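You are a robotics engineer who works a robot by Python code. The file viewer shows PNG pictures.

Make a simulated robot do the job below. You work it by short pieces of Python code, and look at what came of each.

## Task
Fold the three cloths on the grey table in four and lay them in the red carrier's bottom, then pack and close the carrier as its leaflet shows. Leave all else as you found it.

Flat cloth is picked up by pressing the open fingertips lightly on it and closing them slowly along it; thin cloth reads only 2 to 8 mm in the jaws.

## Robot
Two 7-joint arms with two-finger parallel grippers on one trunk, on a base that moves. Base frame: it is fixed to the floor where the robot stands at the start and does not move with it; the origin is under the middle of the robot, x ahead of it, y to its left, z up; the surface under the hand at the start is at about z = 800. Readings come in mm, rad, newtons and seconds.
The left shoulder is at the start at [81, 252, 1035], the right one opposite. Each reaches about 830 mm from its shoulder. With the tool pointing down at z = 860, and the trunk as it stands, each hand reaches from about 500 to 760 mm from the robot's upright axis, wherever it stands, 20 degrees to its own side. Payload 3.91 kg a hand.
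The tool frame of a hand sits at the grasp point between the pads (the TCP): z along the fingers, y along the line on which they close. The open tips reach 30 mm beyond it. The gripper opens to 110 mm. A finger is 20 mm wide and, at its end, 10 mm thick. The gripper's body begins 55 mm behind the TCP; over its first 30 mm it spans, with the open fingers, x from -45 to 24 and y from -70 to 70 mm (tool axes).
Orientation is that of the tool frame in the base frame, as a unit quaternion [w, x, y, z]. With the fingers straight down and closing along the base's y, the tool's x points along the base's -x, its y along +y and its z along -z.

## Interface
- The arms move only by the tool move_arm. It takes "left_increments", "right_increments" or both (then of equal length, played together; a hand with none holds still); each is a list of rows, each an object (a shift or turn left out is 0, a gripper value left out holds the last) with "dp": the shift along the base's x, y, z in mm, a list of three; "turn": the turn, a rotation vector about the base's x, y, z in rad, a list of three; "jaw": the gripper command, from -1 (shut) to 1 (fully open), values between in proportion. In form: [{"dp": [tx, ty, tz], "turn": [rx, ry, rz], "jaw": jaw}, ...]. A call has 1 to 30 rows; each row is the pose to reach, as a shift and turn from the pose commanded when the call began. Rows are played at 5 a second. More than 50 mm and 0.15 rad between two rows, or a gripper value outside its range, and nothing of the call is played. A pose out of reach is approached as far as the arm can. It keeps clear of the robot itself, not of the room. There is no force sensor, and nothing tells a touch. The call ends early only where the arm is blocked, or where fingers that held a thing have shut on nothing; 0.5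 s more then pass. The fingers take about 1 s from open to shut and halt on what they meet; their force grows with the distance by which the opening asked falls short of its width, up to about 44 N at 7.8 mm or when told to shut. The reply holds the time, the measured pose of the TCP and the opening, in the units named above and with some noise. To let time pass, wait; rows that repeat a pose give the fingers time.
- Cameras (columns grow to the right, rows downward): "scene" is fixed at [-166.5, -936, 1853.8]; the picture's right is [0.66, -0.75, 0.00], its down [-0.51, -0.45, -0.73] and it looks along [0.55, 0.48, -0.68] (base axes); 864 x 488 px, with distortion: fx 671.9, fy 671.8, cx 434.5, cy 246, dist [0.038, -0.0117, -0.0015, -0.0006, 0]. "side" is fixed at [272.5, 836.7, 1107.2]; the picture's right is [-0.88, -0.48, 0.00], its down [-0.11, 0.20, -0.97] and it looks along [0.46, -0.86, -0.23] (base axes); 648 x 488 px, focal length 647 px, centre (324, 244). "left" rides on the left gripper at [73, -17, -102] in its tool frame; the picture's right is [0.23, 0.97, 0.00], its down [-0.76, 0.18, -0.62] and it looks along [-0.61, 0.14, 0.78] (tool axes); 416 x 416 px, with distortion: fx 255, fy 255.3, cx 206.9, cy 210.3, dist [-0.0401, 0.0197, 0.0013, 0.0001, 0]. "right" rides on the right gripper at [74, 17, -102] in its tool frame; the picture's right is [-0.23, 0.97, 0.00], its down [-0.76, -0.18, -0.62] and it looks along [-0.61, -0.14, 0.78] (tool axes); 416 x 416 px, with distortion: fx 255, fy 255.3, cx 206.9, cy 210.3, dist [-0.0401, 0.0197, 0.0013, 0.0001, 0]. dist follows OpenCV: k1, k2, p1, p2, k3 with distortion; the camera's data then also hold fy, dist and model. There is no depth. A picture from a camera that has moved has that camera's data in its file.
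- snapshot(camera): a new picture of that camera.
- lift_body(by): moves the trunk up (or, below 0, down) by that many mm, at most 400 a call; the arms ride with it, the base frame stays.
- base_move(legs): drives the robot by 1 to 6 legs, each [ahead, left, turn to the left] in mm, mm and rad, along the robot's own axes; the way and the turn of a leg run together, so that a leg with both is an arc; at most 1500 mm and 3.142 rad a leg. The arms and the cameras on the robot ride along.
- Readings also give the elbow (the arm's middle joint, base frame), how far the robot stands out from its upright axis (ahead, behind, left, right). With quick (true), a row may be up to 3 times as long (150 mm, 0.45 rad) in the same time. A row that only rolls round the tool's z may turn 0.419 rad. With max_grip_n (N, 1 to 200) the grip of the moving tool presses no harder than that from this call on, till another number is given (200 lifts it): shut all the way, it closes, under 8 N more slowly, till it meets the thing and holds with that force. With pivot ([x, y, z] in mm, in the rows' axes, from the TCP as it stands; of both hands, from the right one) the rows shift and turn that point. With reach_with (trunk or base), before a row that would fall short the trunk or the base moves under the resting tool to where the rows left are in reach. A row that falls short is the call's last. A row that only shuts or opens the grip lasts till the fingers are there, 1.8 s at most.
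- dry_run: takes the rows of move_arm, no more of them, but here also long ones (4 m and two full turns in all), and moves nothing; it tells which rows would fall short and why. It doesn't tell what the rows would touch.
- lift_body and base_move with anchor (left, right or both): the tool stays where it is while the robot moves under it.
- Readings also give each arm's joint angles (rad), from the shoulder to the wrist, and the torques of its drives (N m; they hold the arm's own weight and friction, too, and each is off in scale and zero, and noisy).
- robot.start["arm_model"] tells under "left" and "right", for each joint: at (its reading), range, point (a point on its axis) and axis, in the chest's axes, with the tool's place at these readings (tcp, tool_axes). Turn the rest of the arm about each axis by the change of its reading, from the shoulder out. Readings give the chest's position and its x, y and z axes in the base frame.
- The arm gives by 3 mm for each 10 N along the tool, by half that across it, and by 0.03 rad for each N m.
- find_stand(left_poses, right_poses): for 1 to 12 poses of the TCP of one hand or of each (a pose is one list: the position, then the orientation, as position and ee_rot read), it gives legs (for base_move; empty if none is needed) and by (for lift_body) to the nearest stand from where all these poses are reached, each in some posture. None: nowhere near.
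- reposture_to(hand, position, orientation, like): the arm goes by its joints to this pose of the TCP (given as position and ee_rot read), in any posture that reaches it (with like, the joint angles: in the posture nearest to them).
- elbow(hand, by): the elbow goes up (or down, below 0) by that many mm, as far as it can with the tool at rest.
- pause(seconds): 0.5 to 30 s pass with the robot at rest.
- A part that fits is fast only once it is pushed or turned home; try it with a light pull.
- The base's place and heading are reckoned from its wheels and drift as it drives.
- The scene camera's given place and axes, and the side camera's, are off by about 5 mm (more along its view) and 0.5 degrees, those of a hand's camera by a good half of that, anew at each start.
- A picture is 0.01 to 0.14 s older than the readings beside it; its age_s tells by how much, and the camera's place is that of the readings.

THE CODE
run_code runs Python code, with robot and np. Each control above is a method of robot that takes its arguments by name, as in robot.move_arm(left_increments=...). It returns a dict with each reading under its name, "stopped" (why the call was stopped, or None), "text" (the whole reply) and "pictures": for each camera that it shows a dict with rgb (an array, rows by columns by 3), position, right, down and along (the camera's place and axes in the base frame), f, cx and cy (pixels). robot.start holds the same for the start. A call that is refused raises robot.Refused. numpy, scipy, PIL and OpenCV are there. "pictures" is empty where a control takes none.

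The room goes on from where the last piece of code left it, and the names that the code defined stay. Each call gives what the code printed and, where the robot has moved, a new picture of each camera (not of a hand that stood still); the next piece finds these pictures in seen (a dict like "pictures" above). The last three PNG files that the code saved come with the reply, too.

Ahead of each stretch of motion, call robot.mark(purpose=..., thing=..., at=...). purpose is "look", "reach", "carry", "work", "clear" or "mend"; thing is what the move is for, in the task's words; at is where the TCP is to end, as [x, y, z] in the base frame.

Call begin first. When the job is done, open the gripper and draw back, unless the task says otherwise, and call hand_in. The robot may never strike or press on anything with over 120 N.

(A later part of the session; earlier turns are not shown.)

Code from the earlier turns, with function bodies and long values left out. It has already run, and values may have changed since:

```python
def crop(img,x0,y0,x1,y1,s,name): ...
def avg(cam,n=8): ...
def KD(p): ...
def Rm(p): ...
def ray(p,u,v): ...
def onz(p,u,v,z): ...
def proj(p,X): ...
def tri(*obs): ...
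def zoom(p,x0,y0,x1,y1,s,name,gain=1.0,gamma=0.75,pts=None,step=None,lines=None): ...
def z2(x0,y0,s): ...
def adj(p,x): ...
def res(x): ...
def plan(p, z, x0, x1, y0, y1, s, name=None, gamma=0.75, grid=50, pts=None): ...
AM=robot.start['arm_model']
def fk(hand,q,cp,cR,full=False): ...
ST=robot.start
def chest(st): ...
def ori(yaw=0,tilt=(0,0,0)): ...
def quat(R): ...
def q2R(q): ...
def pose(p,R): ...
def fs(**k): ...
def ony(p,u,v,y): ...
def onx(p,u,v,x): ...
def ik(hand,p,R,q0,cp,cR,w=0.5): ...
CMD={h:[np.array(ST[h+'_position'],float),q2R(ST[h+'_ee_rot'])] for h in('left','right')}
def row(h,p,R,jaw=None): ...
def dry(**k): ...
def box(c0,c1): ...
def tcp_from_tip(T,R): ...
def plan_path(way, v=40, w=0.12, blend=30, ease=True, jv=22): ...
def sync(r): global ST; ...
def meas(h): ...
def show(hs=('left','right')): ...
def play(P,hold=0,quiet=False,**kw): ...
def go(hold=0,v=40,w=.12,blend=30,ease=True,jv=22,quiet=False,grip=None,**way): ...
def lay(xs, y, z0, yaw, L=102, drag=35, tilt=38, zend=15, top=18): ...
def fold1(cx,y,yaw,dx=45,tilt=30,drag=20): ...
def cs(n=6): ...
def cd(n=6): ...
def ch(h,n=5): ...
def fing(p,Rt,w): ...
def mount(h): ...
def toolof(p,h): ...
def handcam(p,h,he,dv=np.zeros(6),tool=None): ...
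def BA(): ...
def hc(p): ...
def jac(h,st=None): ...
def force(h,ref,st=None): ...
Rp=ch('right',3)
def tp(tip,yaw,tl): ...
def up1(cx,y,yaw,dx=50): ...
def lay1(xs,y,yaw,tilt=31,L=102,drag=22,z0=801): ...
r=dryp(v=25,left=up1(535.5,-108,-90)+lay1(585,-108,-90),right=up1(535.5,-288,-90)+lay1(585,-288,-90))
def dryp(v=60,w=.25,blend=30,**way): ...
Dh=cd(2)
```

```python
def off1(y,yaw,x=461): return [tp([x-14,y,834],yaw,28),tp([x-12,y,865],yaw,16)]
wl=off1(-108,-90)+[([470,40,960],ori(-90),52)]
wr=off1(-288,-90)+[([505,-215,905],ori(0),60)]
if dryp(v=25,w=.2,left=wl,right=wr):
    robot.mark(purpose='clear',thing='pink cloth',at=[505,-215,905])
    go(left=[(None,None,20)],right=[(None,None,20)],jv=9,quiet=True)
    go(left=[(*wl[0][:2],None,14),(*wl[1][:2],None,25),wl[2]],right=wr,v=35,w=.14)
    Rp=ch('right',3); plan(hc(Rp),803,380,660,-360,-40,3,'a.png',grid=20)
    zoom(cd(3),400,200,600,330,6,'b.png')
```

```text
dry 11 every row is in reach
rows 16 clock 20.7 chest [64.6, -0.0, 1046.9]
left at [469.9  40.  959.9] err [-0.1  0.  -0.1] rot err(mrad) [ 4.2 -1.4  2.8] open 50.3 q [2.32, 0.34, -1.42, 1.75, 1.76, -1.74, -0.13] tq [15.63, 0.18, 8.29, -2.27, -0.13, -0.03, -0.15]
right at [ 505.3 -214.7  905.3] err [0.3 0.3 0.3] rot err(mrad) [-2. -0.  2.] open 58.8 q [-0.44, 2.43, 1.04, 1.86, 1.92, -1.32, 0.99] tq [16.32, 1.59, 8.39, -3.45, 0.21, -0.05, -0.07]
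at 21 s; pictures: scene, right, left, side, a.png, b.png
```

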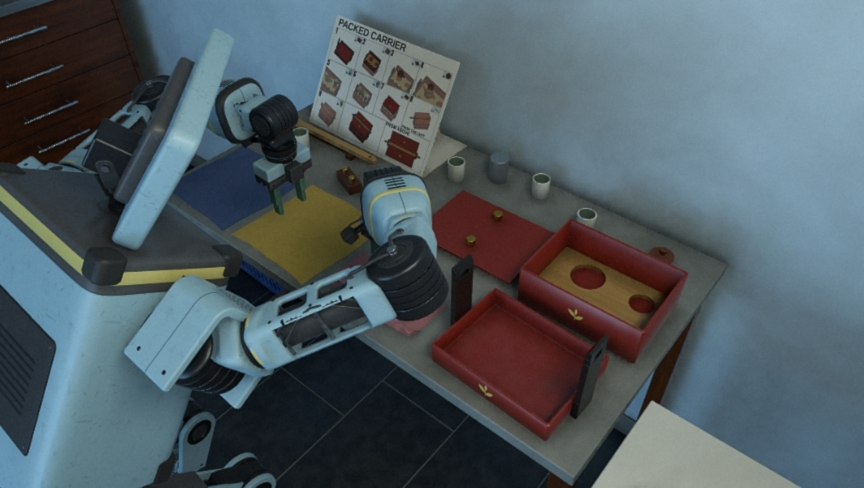

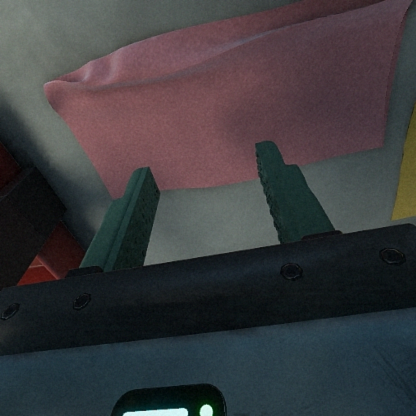

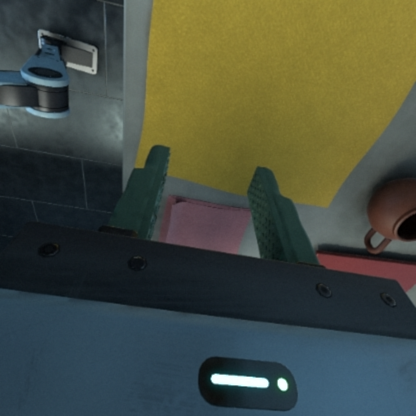

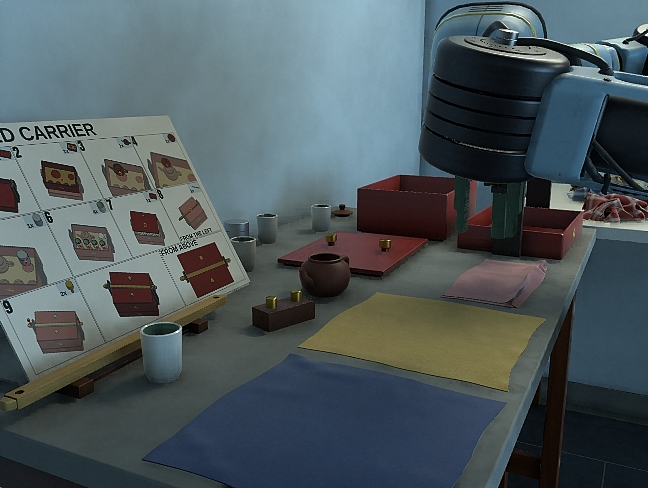

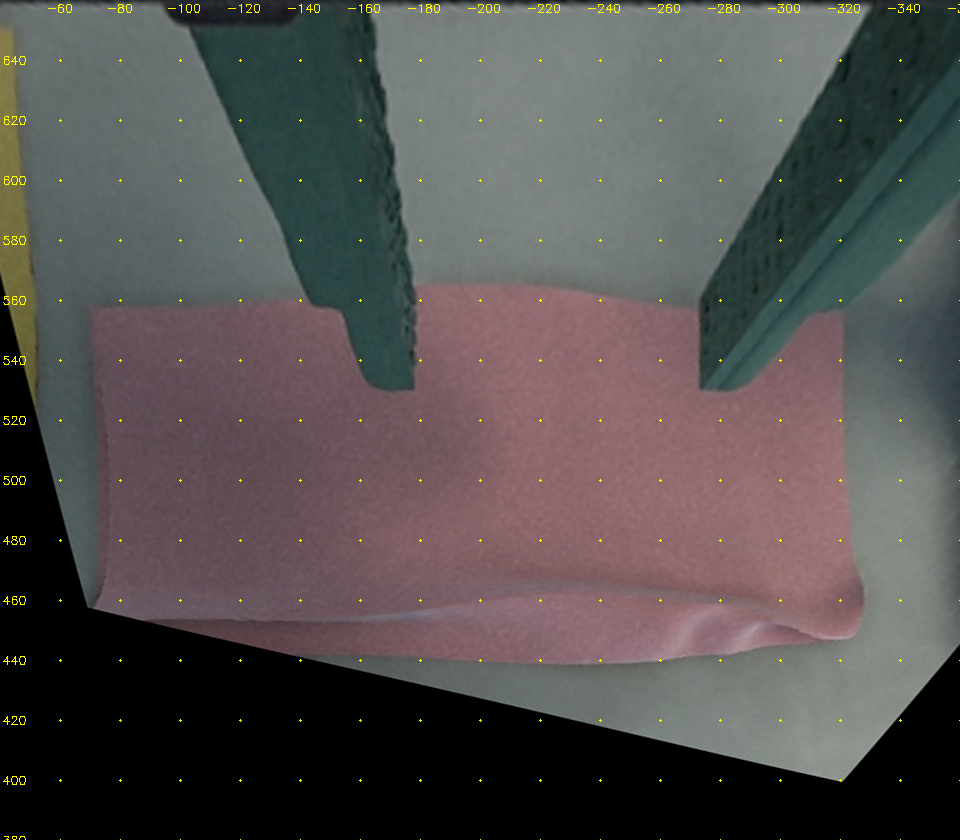

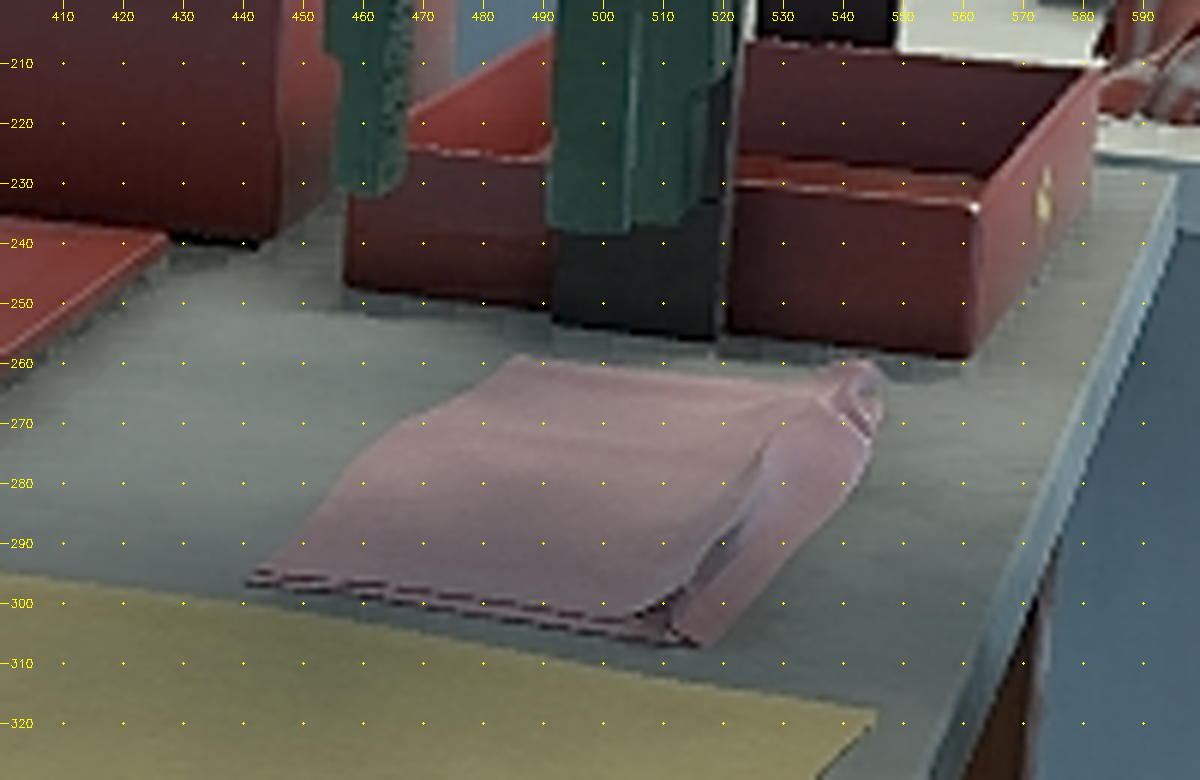

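```python
def press(hs,want=1.5,tries=3):
    # adjust the depth until each hand gives by about `want` mm
    for i in range(tries):
        e={h:meas(h)[0][2]-CMD[h][0][2] for h in hs}
        print('give',{h:round(e[h],1) for h in hs})
        if all(want-.6<=e[h]<=want+1.3 for h in hs): return
        way={h:[(CMD[h][0]+[0,0,0 if want-.6<=e[h]<=want+1.3 else (e[h]-want-.2 if e[h]>.5 else -2.)],None)] for h in hs}
        go(quiet=True,**way)
    print('give',{h:round(meas(h)[0][2]-CMD[h][0][2],1) for h in hs})
robot.mark(purpose='reach',thing='pink cloth',at=[501,-197.5,831])
go(right=[([501,-197.5,860],None,44),([501,-197.5,830.5],None,44,10)],v=22,blend=15)
press(['right'])
robot.mark(purpose='work',thing='pink cloth',at=[501,-197.5,831])
go(right=[(None,None,0)],jv=6.3,ease=False)
zoom(cd(3),400,200,600,330,6,'b.png')
```

```text
rows 7 clock 22.5 chest [64.6, -0.0, 1046.6]
right at [ 501.3 -197.8  831.2] err [ 0.3 -0.3  0.7] rot err(mrad) [ 0. -0.  2.] open 44.2 q [-0.61, 2.46, 1.04, 1.89, 1.77, -1.22, 1.09] tq [16.65, 1.99, 7.73, -2.24, 0.21, 0.02, -0.07]
give {'right': np.float64(0.7)}
give {'right': np.float64(1.5)}
rows 7 clock 25.9 chest [64.5, -0.0, 1046.6]
right at [ 501.  -196.9  831.2] err [0.  0.6 1.7] rot err(mrad) [-4. -6.  2.] open 3.1 q [-0.6, 2.46, 1.04, 1.9, 1.76, -1.22, 1.1] tq [16.13, 1.92, 7.18, -2.3, 0.18, -0.1, -0.05]
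at 26 s; pictures: scene, right, side, b.png
```

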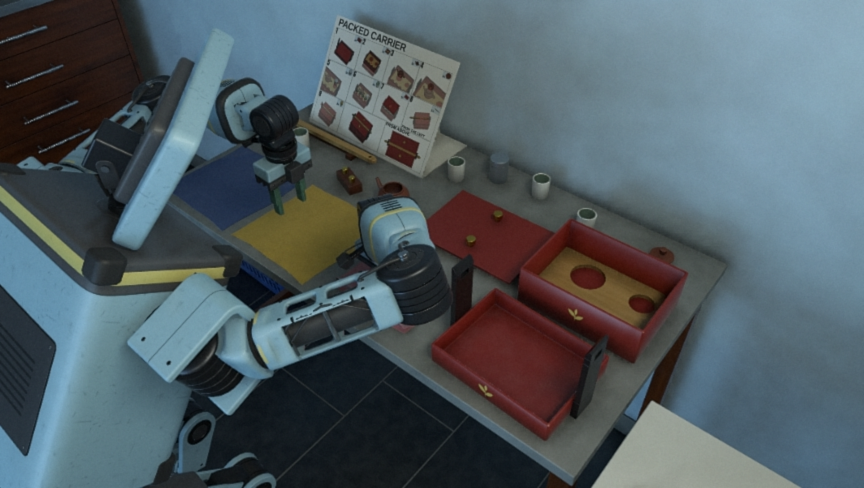

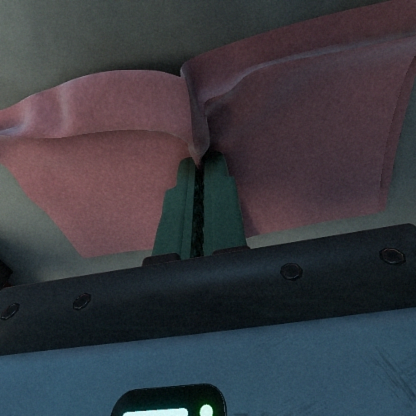

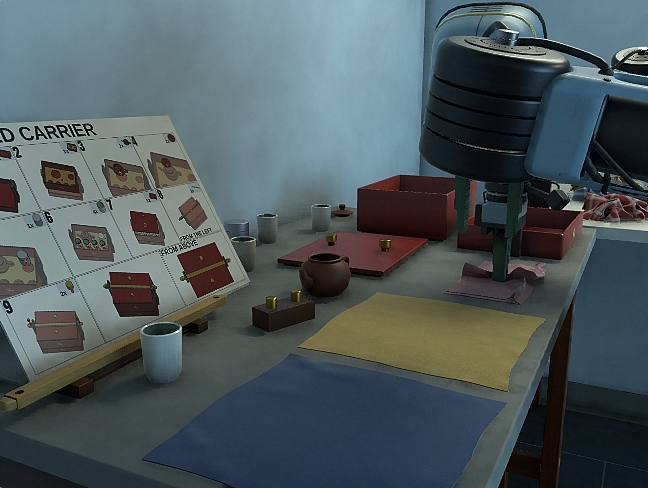

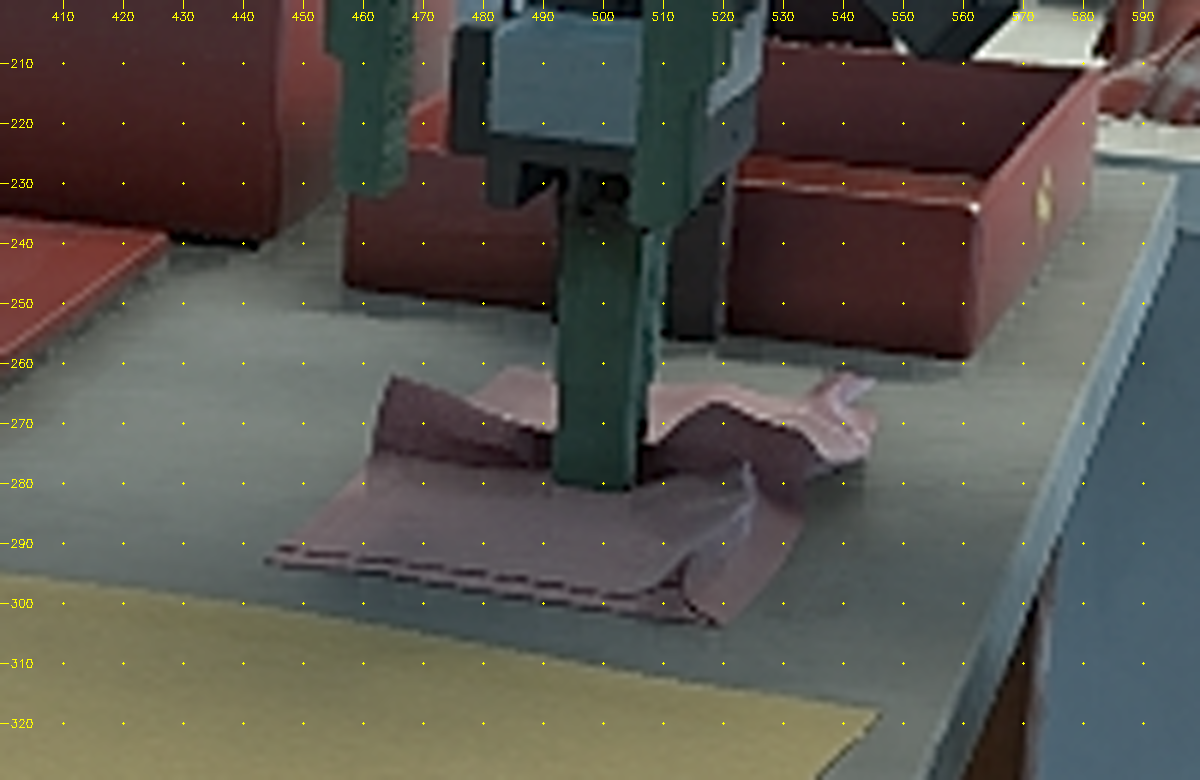

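```python
robot.mark(purpose='work',thing='pink cloth',at=[485,-205,965])
go(right=[([500,-198,880],None,None,14),([485,-205,965],None)],v=20)
zoom(cd(3),400,140,600,320,6,'b.png')
```

```text
rows 9 clock 28.1 chest [64.6, 0.2, 1046.1]
right at [ 484.7 -205.   965.3] err [-0.3  0.   0.3] rot err(mrad) [-6. -4.  4.] open 3.1 q [-0.36, 2.41, 1.15, 1.89, 2.0, -1.46, 1.04] tq [17.07, 2.65, 8.36, -3.74, 0.16, -0.15, 0.02]
at 29 s; pictures: scene, right, side, b.png
```

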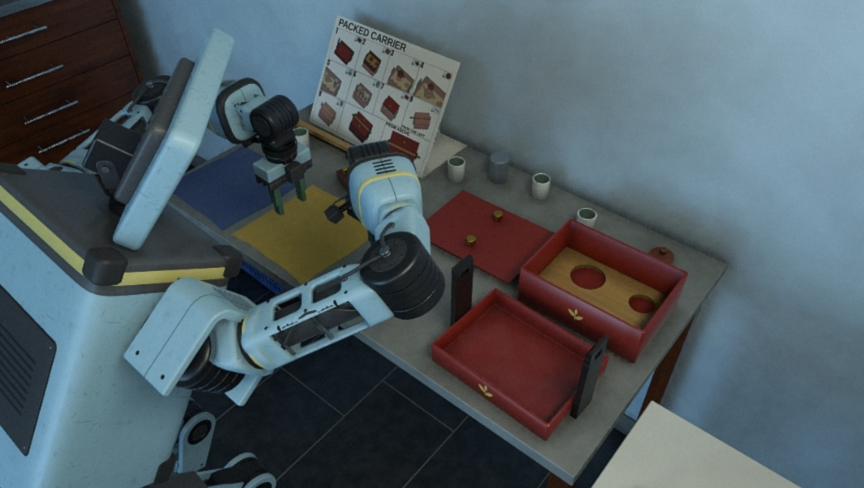

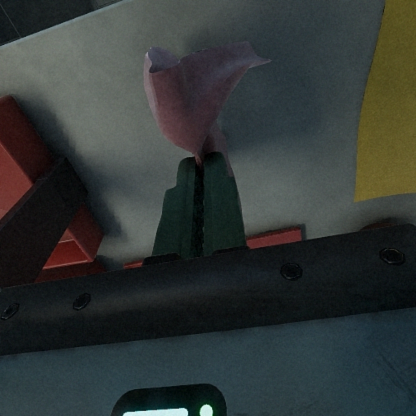

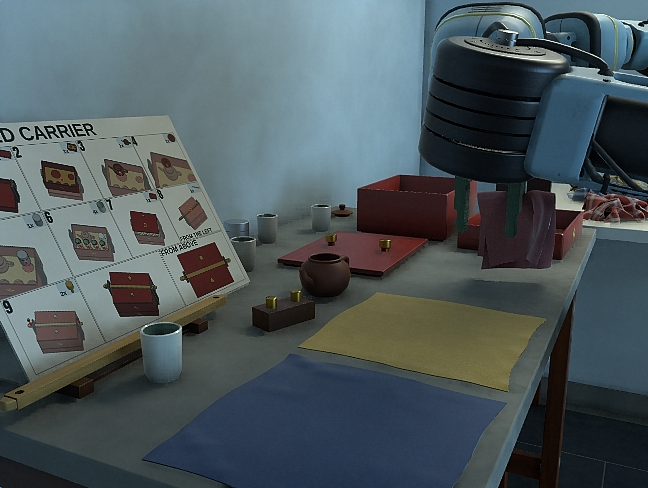

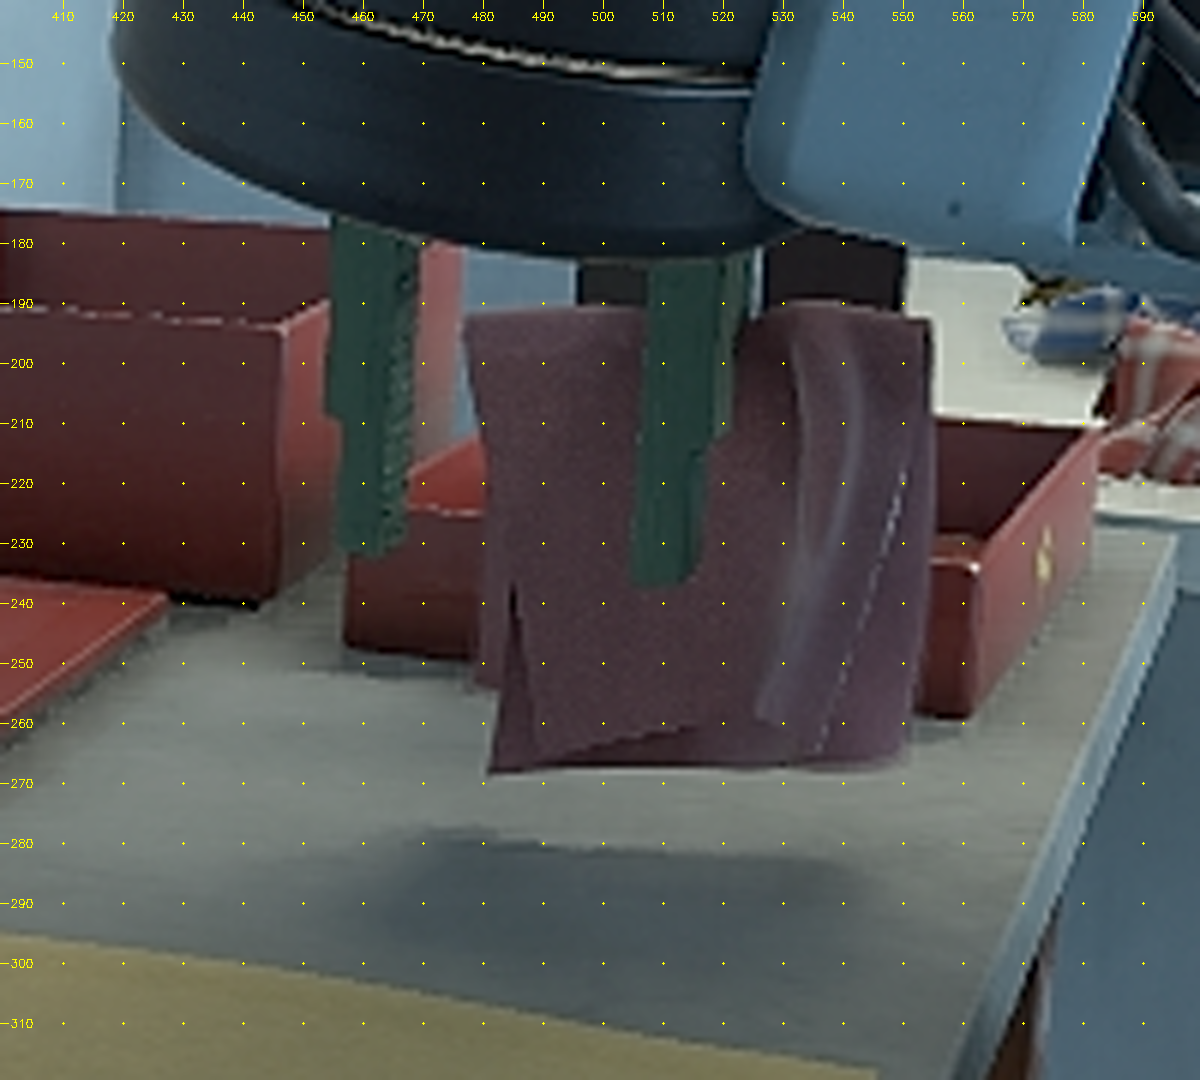

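```python
def lay2(y,yaw,xs=605,xe=493,L=108,z0=807,tilt=26):
    d=xs-xe
    return [tp([xs-f*d,y,z0+hh],yaw,tl*tilt) for f,hh,tl in[(.17,L-10,.4),(.46,L*.61,.62),(.74,L*.35,.85),(1,12,1)]]
w1=[([440,-300,1012],ori(-45)),([435,-430,1015],ori(-85)),tp([505,-545,962],-90,3),tp([605,-583,924],-90,7)]
w2=lay2(-583,-90)
w3=[tp([484,-583,840],-90,23),tp([484,-575,890],-90,10),([450,-500,1000],ori(-60))]
if dryp(v=35,right=w1+w2+w3):
    robot.mark(purpose='carry',thing='pink cloth',at=[480,-583,846])
    go(right=w1,v=30,w=.11,blend=50)
    zoom(cs(3),420,230,640,450,5,'a.png')
```

```text
dry 25 every row is in reach
rows 23 clock 34.6 chest [64.6, 0.0, 1047.3]
right at [ 602.2 -582.5  953.7] err [ 0.9  0.5 -0.1] rot err(mrad) [-5.6  0.5 -0.3] open 3.1 q [-0.47, 2.21, 0.91, 0.86, 1.96, -1.47, 1.41] tq [18.08, 5.97, 6.21, -3.55, 0.1, 0.15, 0.09]
at 35 s; pictures: scene, right, side, a.png
```

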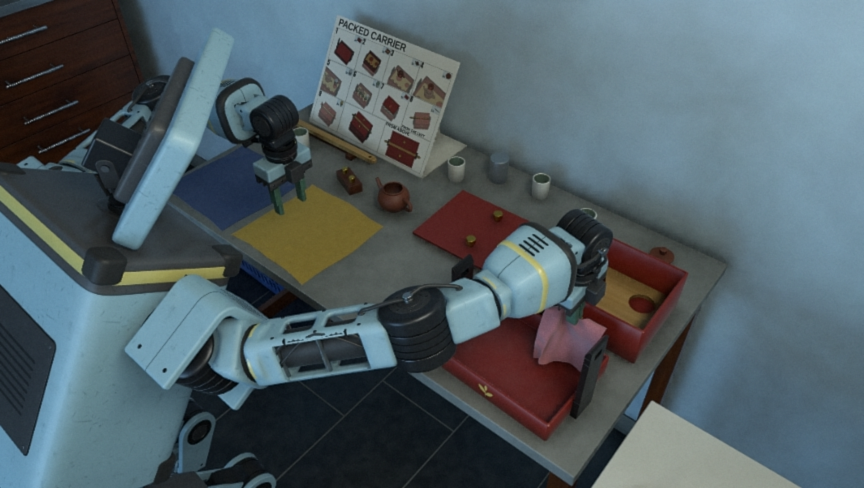

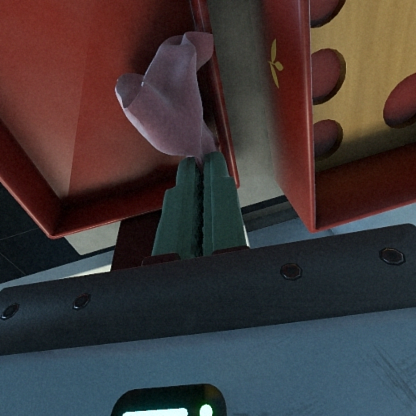

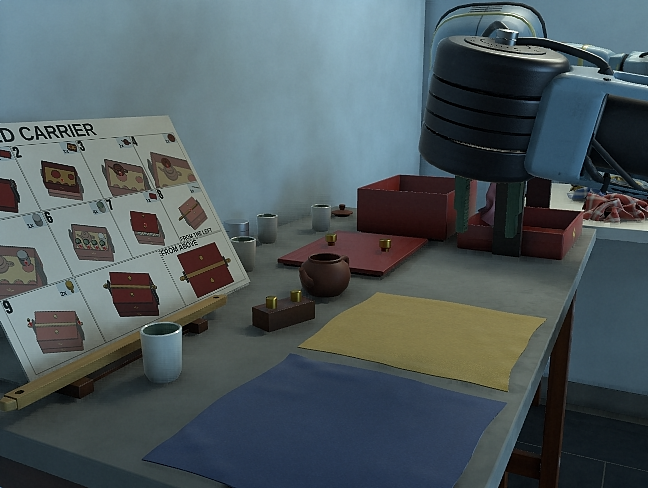

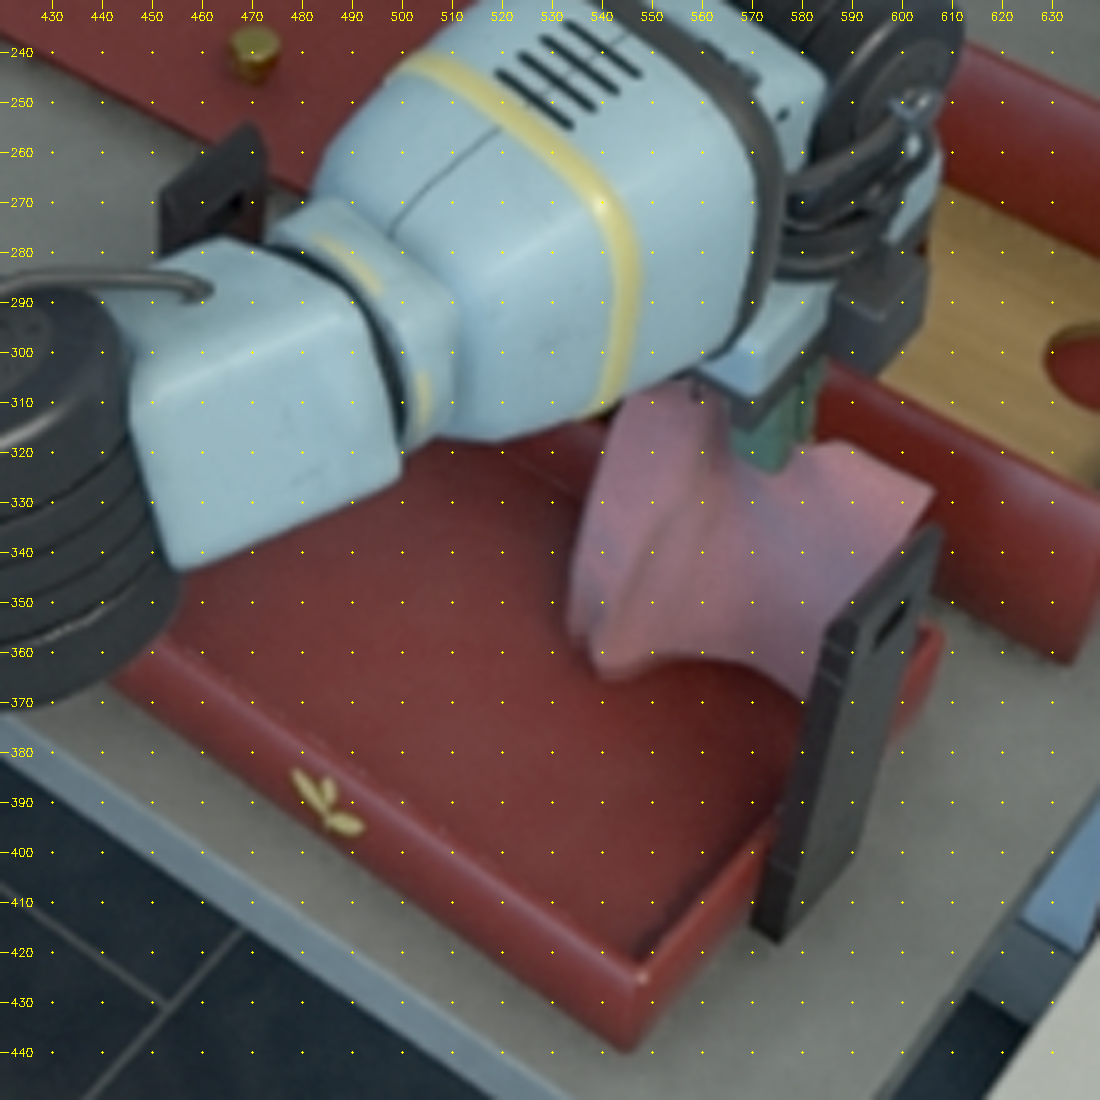

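```python
Rp=hc(ch('right',5)); Sp=cs(5); RT1=Rp
zoom(Rp,60,0,300,240,5,'a.png',gain=1.2)
for a,b in[((534,352),(120,88)),((542,365),(135,120)),((542,365),(120,95))]: print(tri((Sp,*a),(Rp,*b)))
plan(Rp,807,420,720,-700,-400,3,'b.png',grid=20)
```

```text
(array([ 557.3, -545. ,  833.4]), [0.8, 0.8])
(array([ 553.9, -572.1,  819.7]), [2.9, 2.9])
(array([ 553.6, -560. ,  811.4]), [8.1, 8.1])
at 36 s; pictures: a.png, b.png
```

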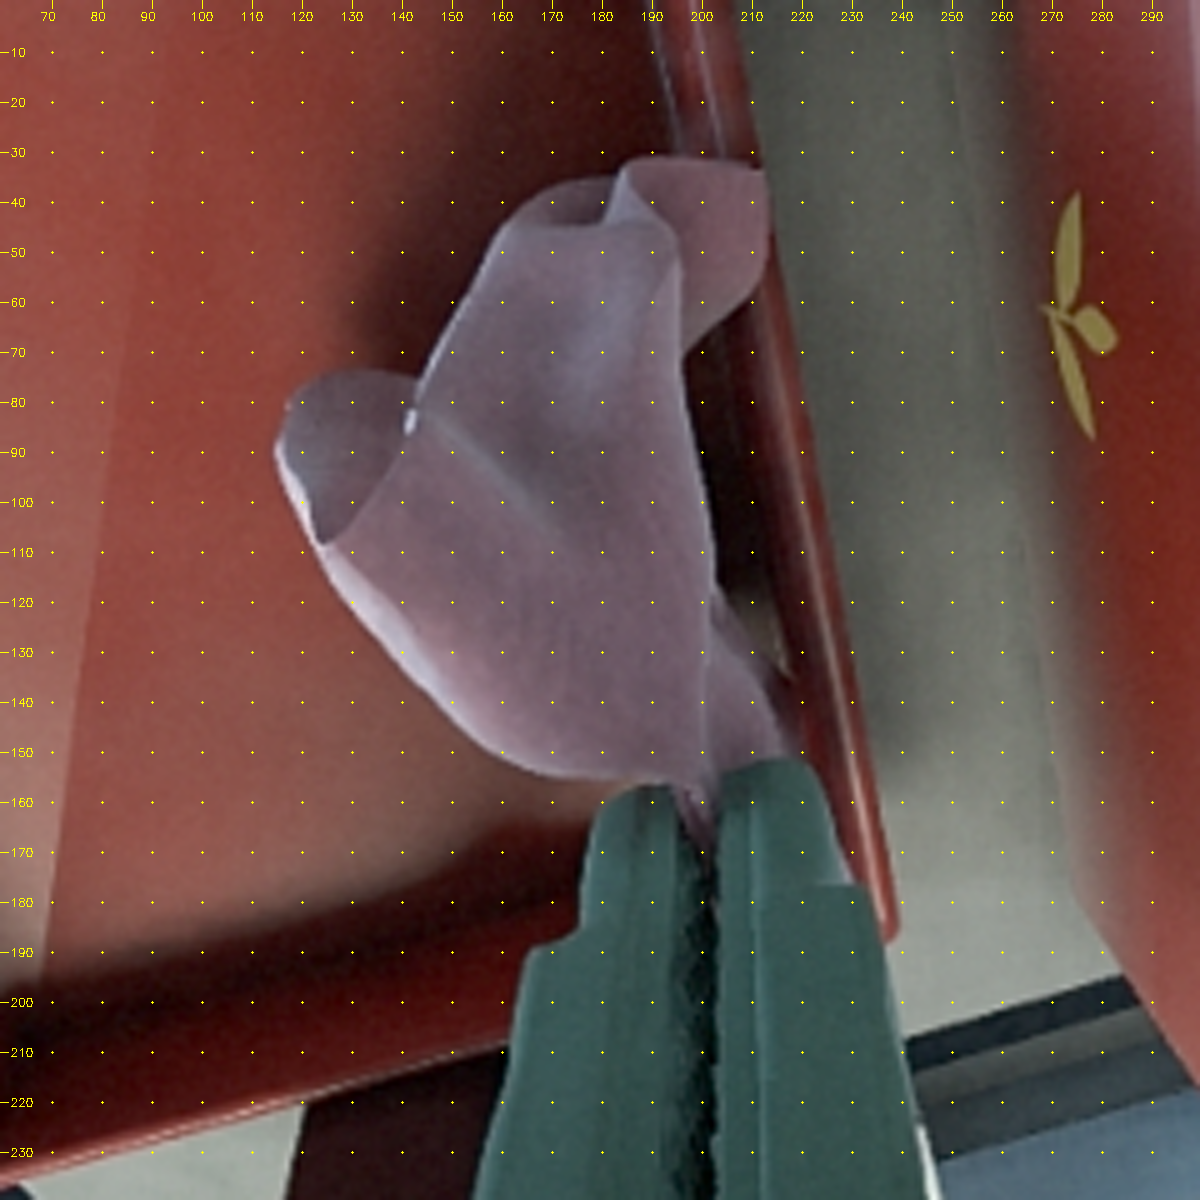

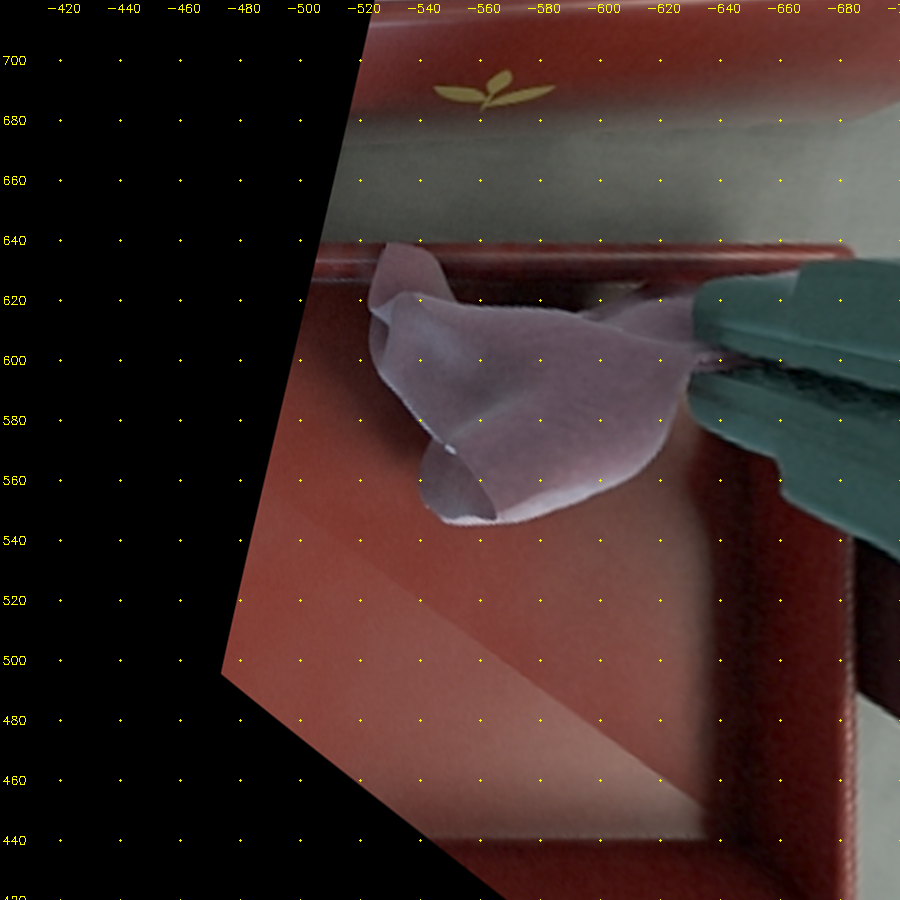

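```python
w2=[tp([636,-583,916],-90,12),tp([630,-583,903],-90,13),tp([590,-583,899],-90,15),tp([553,-583,880],-90,19),tp([518,-583,848],-90,23),tp([491,-583,820],-90,26)]
if dryp(v=20,right=w2+w3):
    go(right=w2,v=13,blend=15)
    zoom(cs(3),420,230,640,450,5,'a.png')
```

```text
dry 21 every row is in reach
rows 18 clock 40.0 chest [64.6, 0.0, 1047.3]
right at [ 477.9 -583.3  846.9] err [ 0.1 -0.3 -0.1] rot err(mrad) [-3.4  0.2  2.1] open 2.7 q [-0.23, 1.47, 0.83, 1.75, 1.45, -1.14, 1.68] tq [7.69, 10.63, 9.16, -0.2, 0.2, 0.24, 0.03]
at 40 s; pictures: scene, right, side, a.png
```

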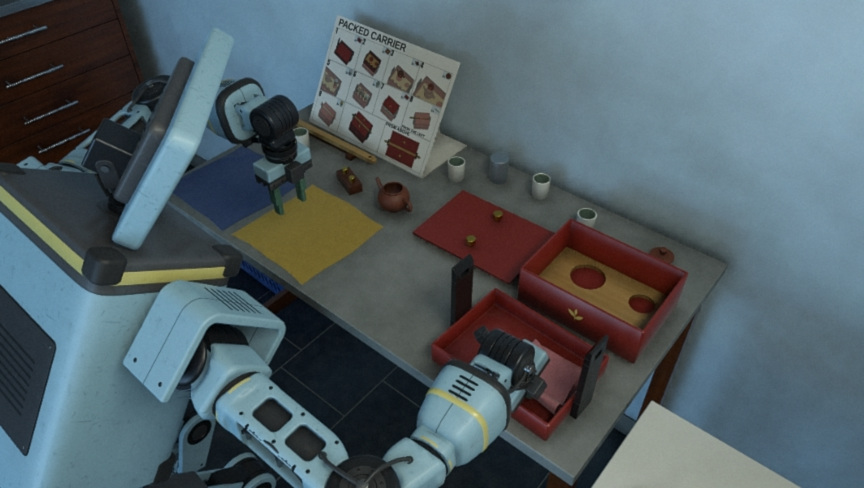

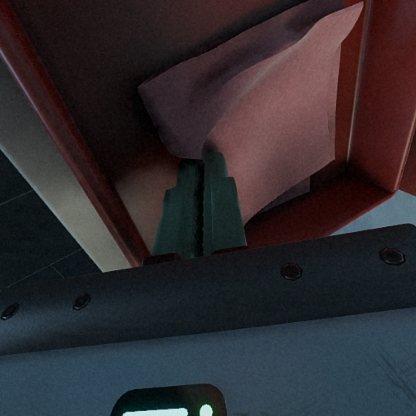

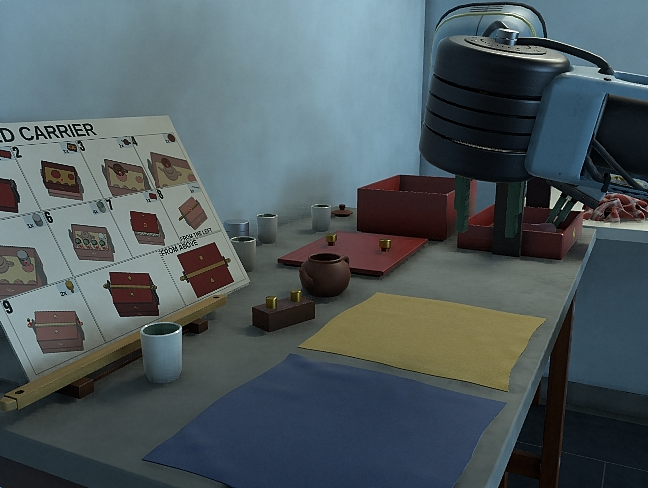

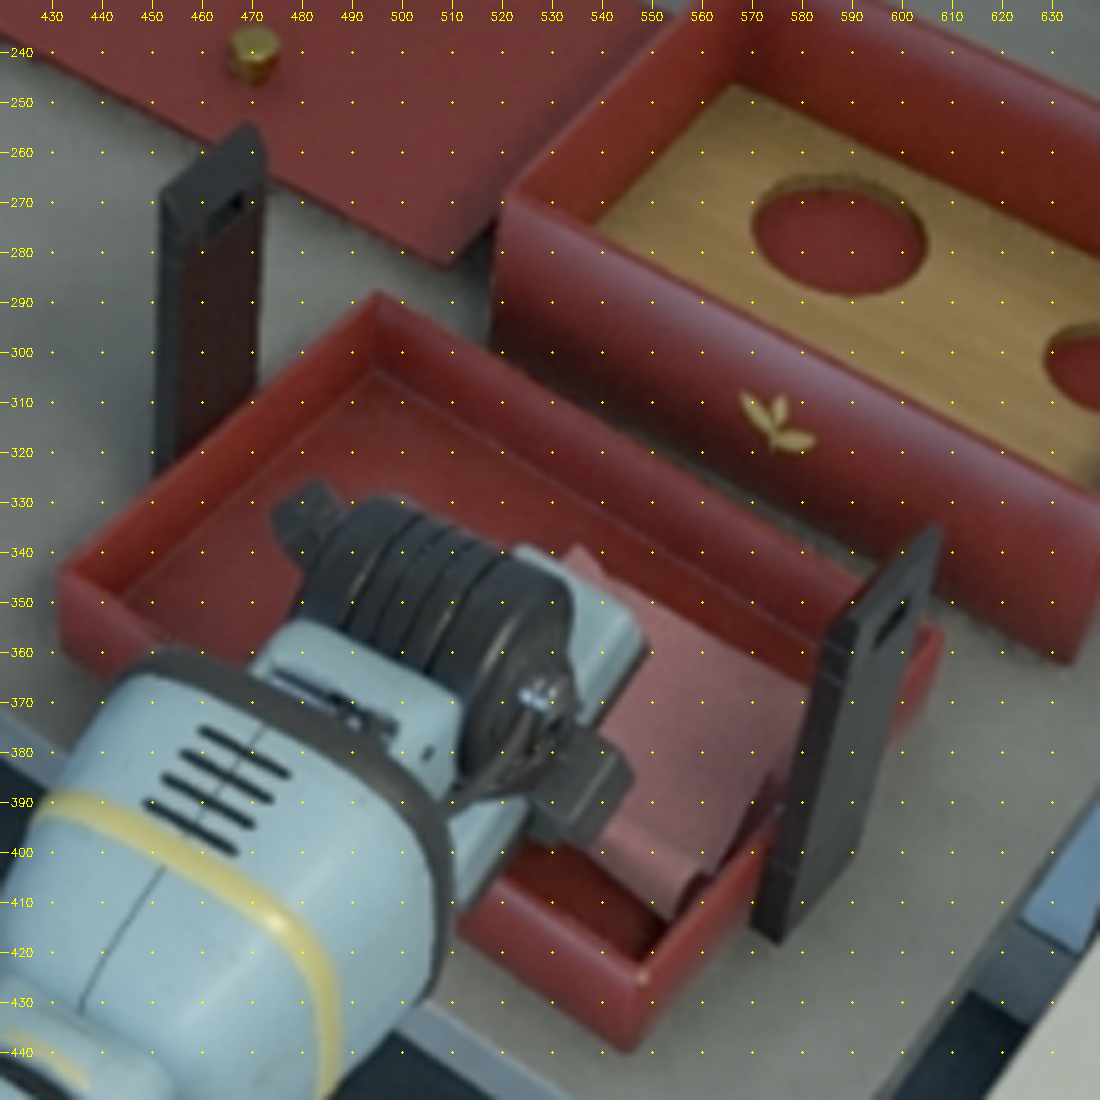

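```python
robot.mark(purpose='clear',thing='pink cloth',at=[470,-540,1000])
go(right=[(None,None,18)],jv=9,quiet=True)
go(right=[(*tp([483,-583,842],-90,23)[:2],None,14),(*tp([480,-575,890],-90,10)[:2],None,25),([462,-540,1010],ori(-60),40)],v=35)
Rp=hc(ch('right',5)); Sp=cs(5); RT2=Rp
zoom(Sp,420,260,640,450,5,'a.png'); plan(Rp,812,400,700,-700,-380,3,'b.png',grid=20)
```

```text
rows 10 clock 43.3 chest [64.7, -0.1, 1046.5]
right at [ 462.2 -539.9 1010. ] err [0.2 0.1 0. ] rot err(mrad) [3.7 2.5 1.7] open 40.5 q [-0.13, 1.84, 1.02, 1.52, 1.77, -1.85, 1.23] tq [11.75, 9.76, 8.62, -1.5, 0.1, -0.13, 0.07]
at 43 s; pictures: scene, right, side, a.png, b.png
```

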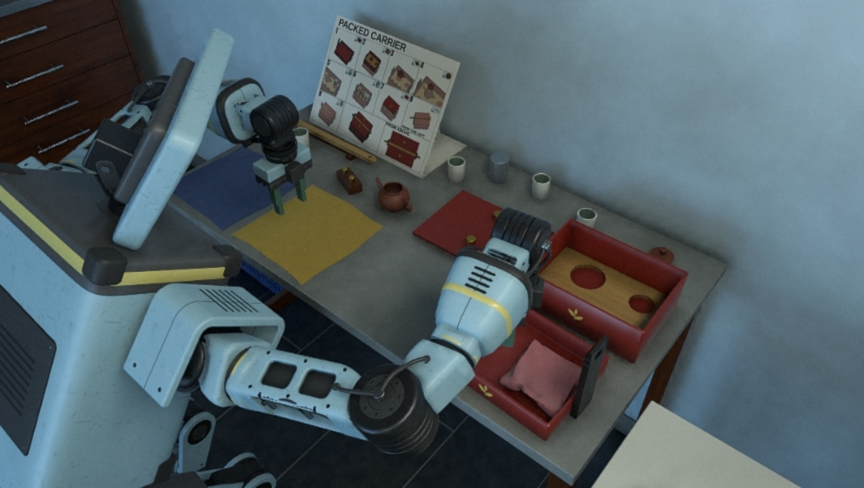

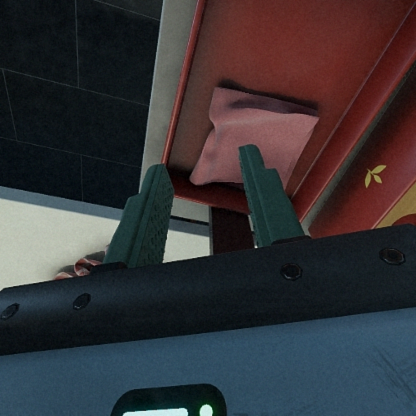

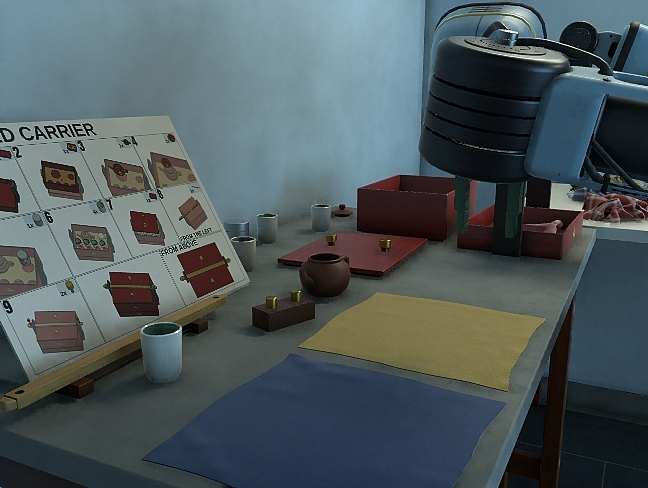

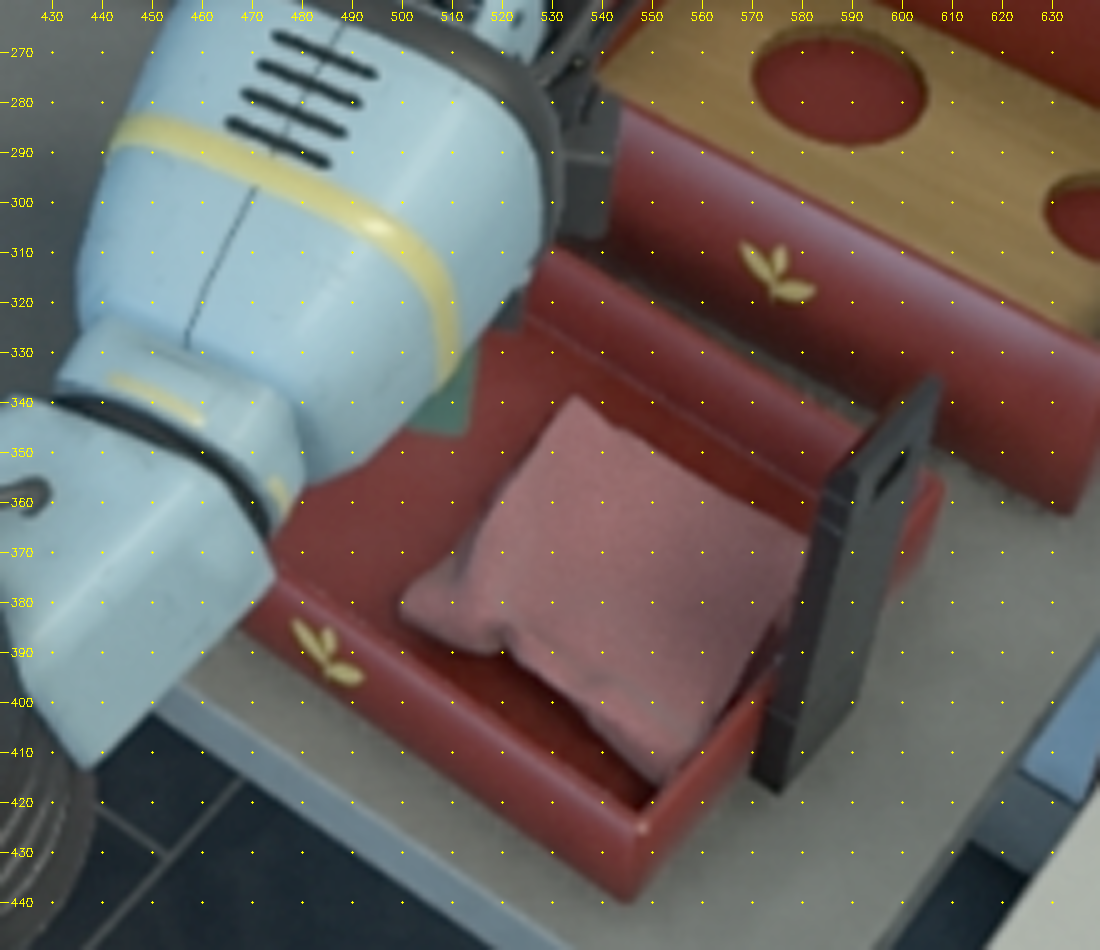

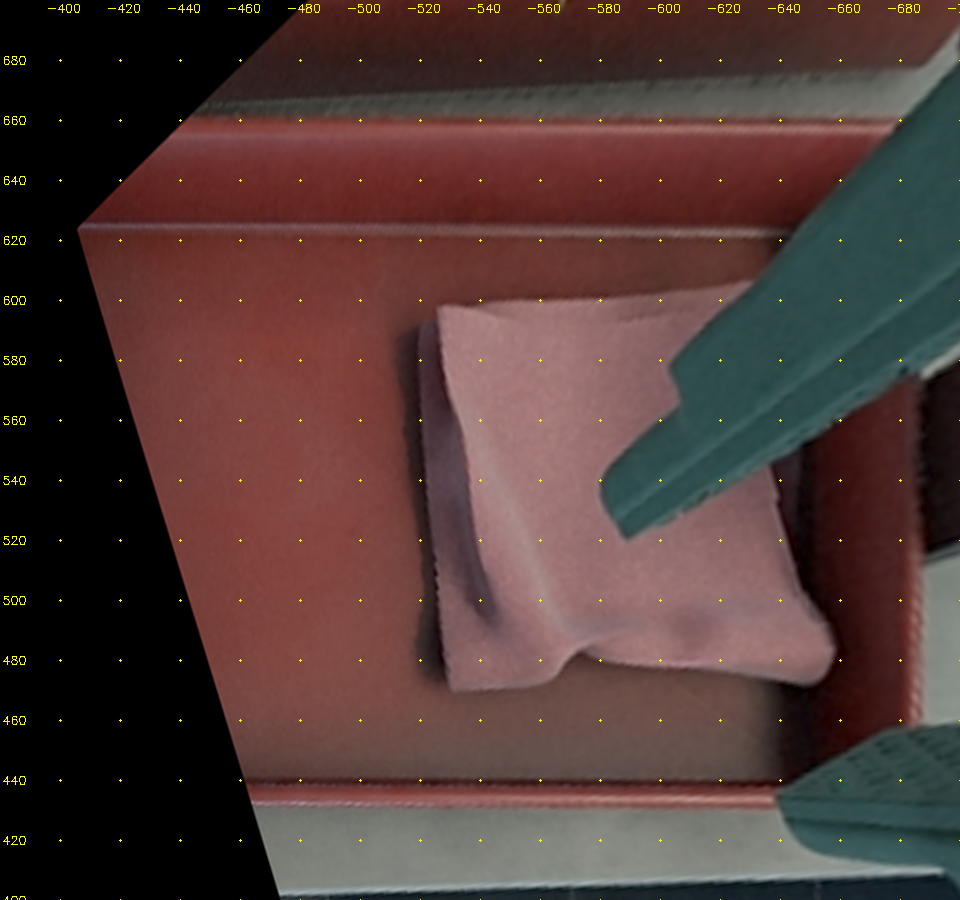

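```python
cp,cR=chest(ST); qL=np.array(ST['left_joint angles']); qR=np.array(ST['right_joint angles'])
rng=np.random.default_rng(0)
def allik(h,p,R,cp,cR,n=30):
    lo,hi=np.array(AM[h]['range']).T; out=[]
    for i in range(n):
        q,e,a=ik(h,np.array(p,float),R,rng.uniform(lo,hi),cp,cR,w=.05)
        if e<1 and a<.01: out.append((q,fk(h,q,cp,cR,True)[2][3]))
    return out
for q,e in sorted(allik('right',[500,-229,1000],ori(90),cp,cR,30),key=lambda a:a[0][0]): print(np.round(q,2).tolist(),e)
```

```text
[-0.62, 2.34, 1.57, 1.79, 1.87, -1.76, -0.55] [ 318.8 -469.9 1124.1]
[-0.38, 2.37, 1.24, 1.79, -1.14, 1.59, 2.53] [ 300.4 -463.8 1172.8]
[-0.38, 2.37, 1.24, 1.79, -1.14, 1.58, 2.52] [ 299.9 -463.5 1174.1]
[-0.19, 2.44, 0.98, 1.79, -1.01, 1.44, 2.44] [ 283.8 -447.8 1215.3]
[-0.19, 2.44, 0.97, 1.79, 2.13, -1.43, -0.7] [ 283.4 -447.2 1216.5]
[-0.08, 2.51, 0.81, 1.79, -0.91, 1.34, 2.38] [ 272.8 -431.2 1242.7]
[-0.03, 2.56, 0.73, 1.79, -0.85, 1.29, 2.33] [ 266.7 -419.6 1257.3]
[2.21, 0.75, -1.16, 1.79, -1.43, 2.0, 2.65] [ 342.1 -459.7 1059.2]
[2.21, 0.75, -1.16, 1.79, -1.43, 2.0, 2.65] [ 342.1 -459.7 1059.2]
[2.21, 0.75, -1.16, 1.79, 1.71, -2.0, -0.49] [ 342.1 -459.7 1059.2]
[2.23, 0.76, -1.19, 1.79, 1.72, -1.98, -0.5] [ 340.3 -461.3 1064.3]
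[2.49, 0.8, -1.54, 1.79, -1.28, 1.78, 2.6] [ 320.8 -469.9 1118.5]
[2.72, 0.78, -1.85, 1.79, -1.16, 1.61, 2.54] [ 303.3 -465.6 1165. ]
[2.96, 0.7, -2.18, 1.79, -1.01, 1.43, 2.44] [ 283.1 -446.9 1217.2]
at 43 s; pictures: none, as the robot has not moved
```

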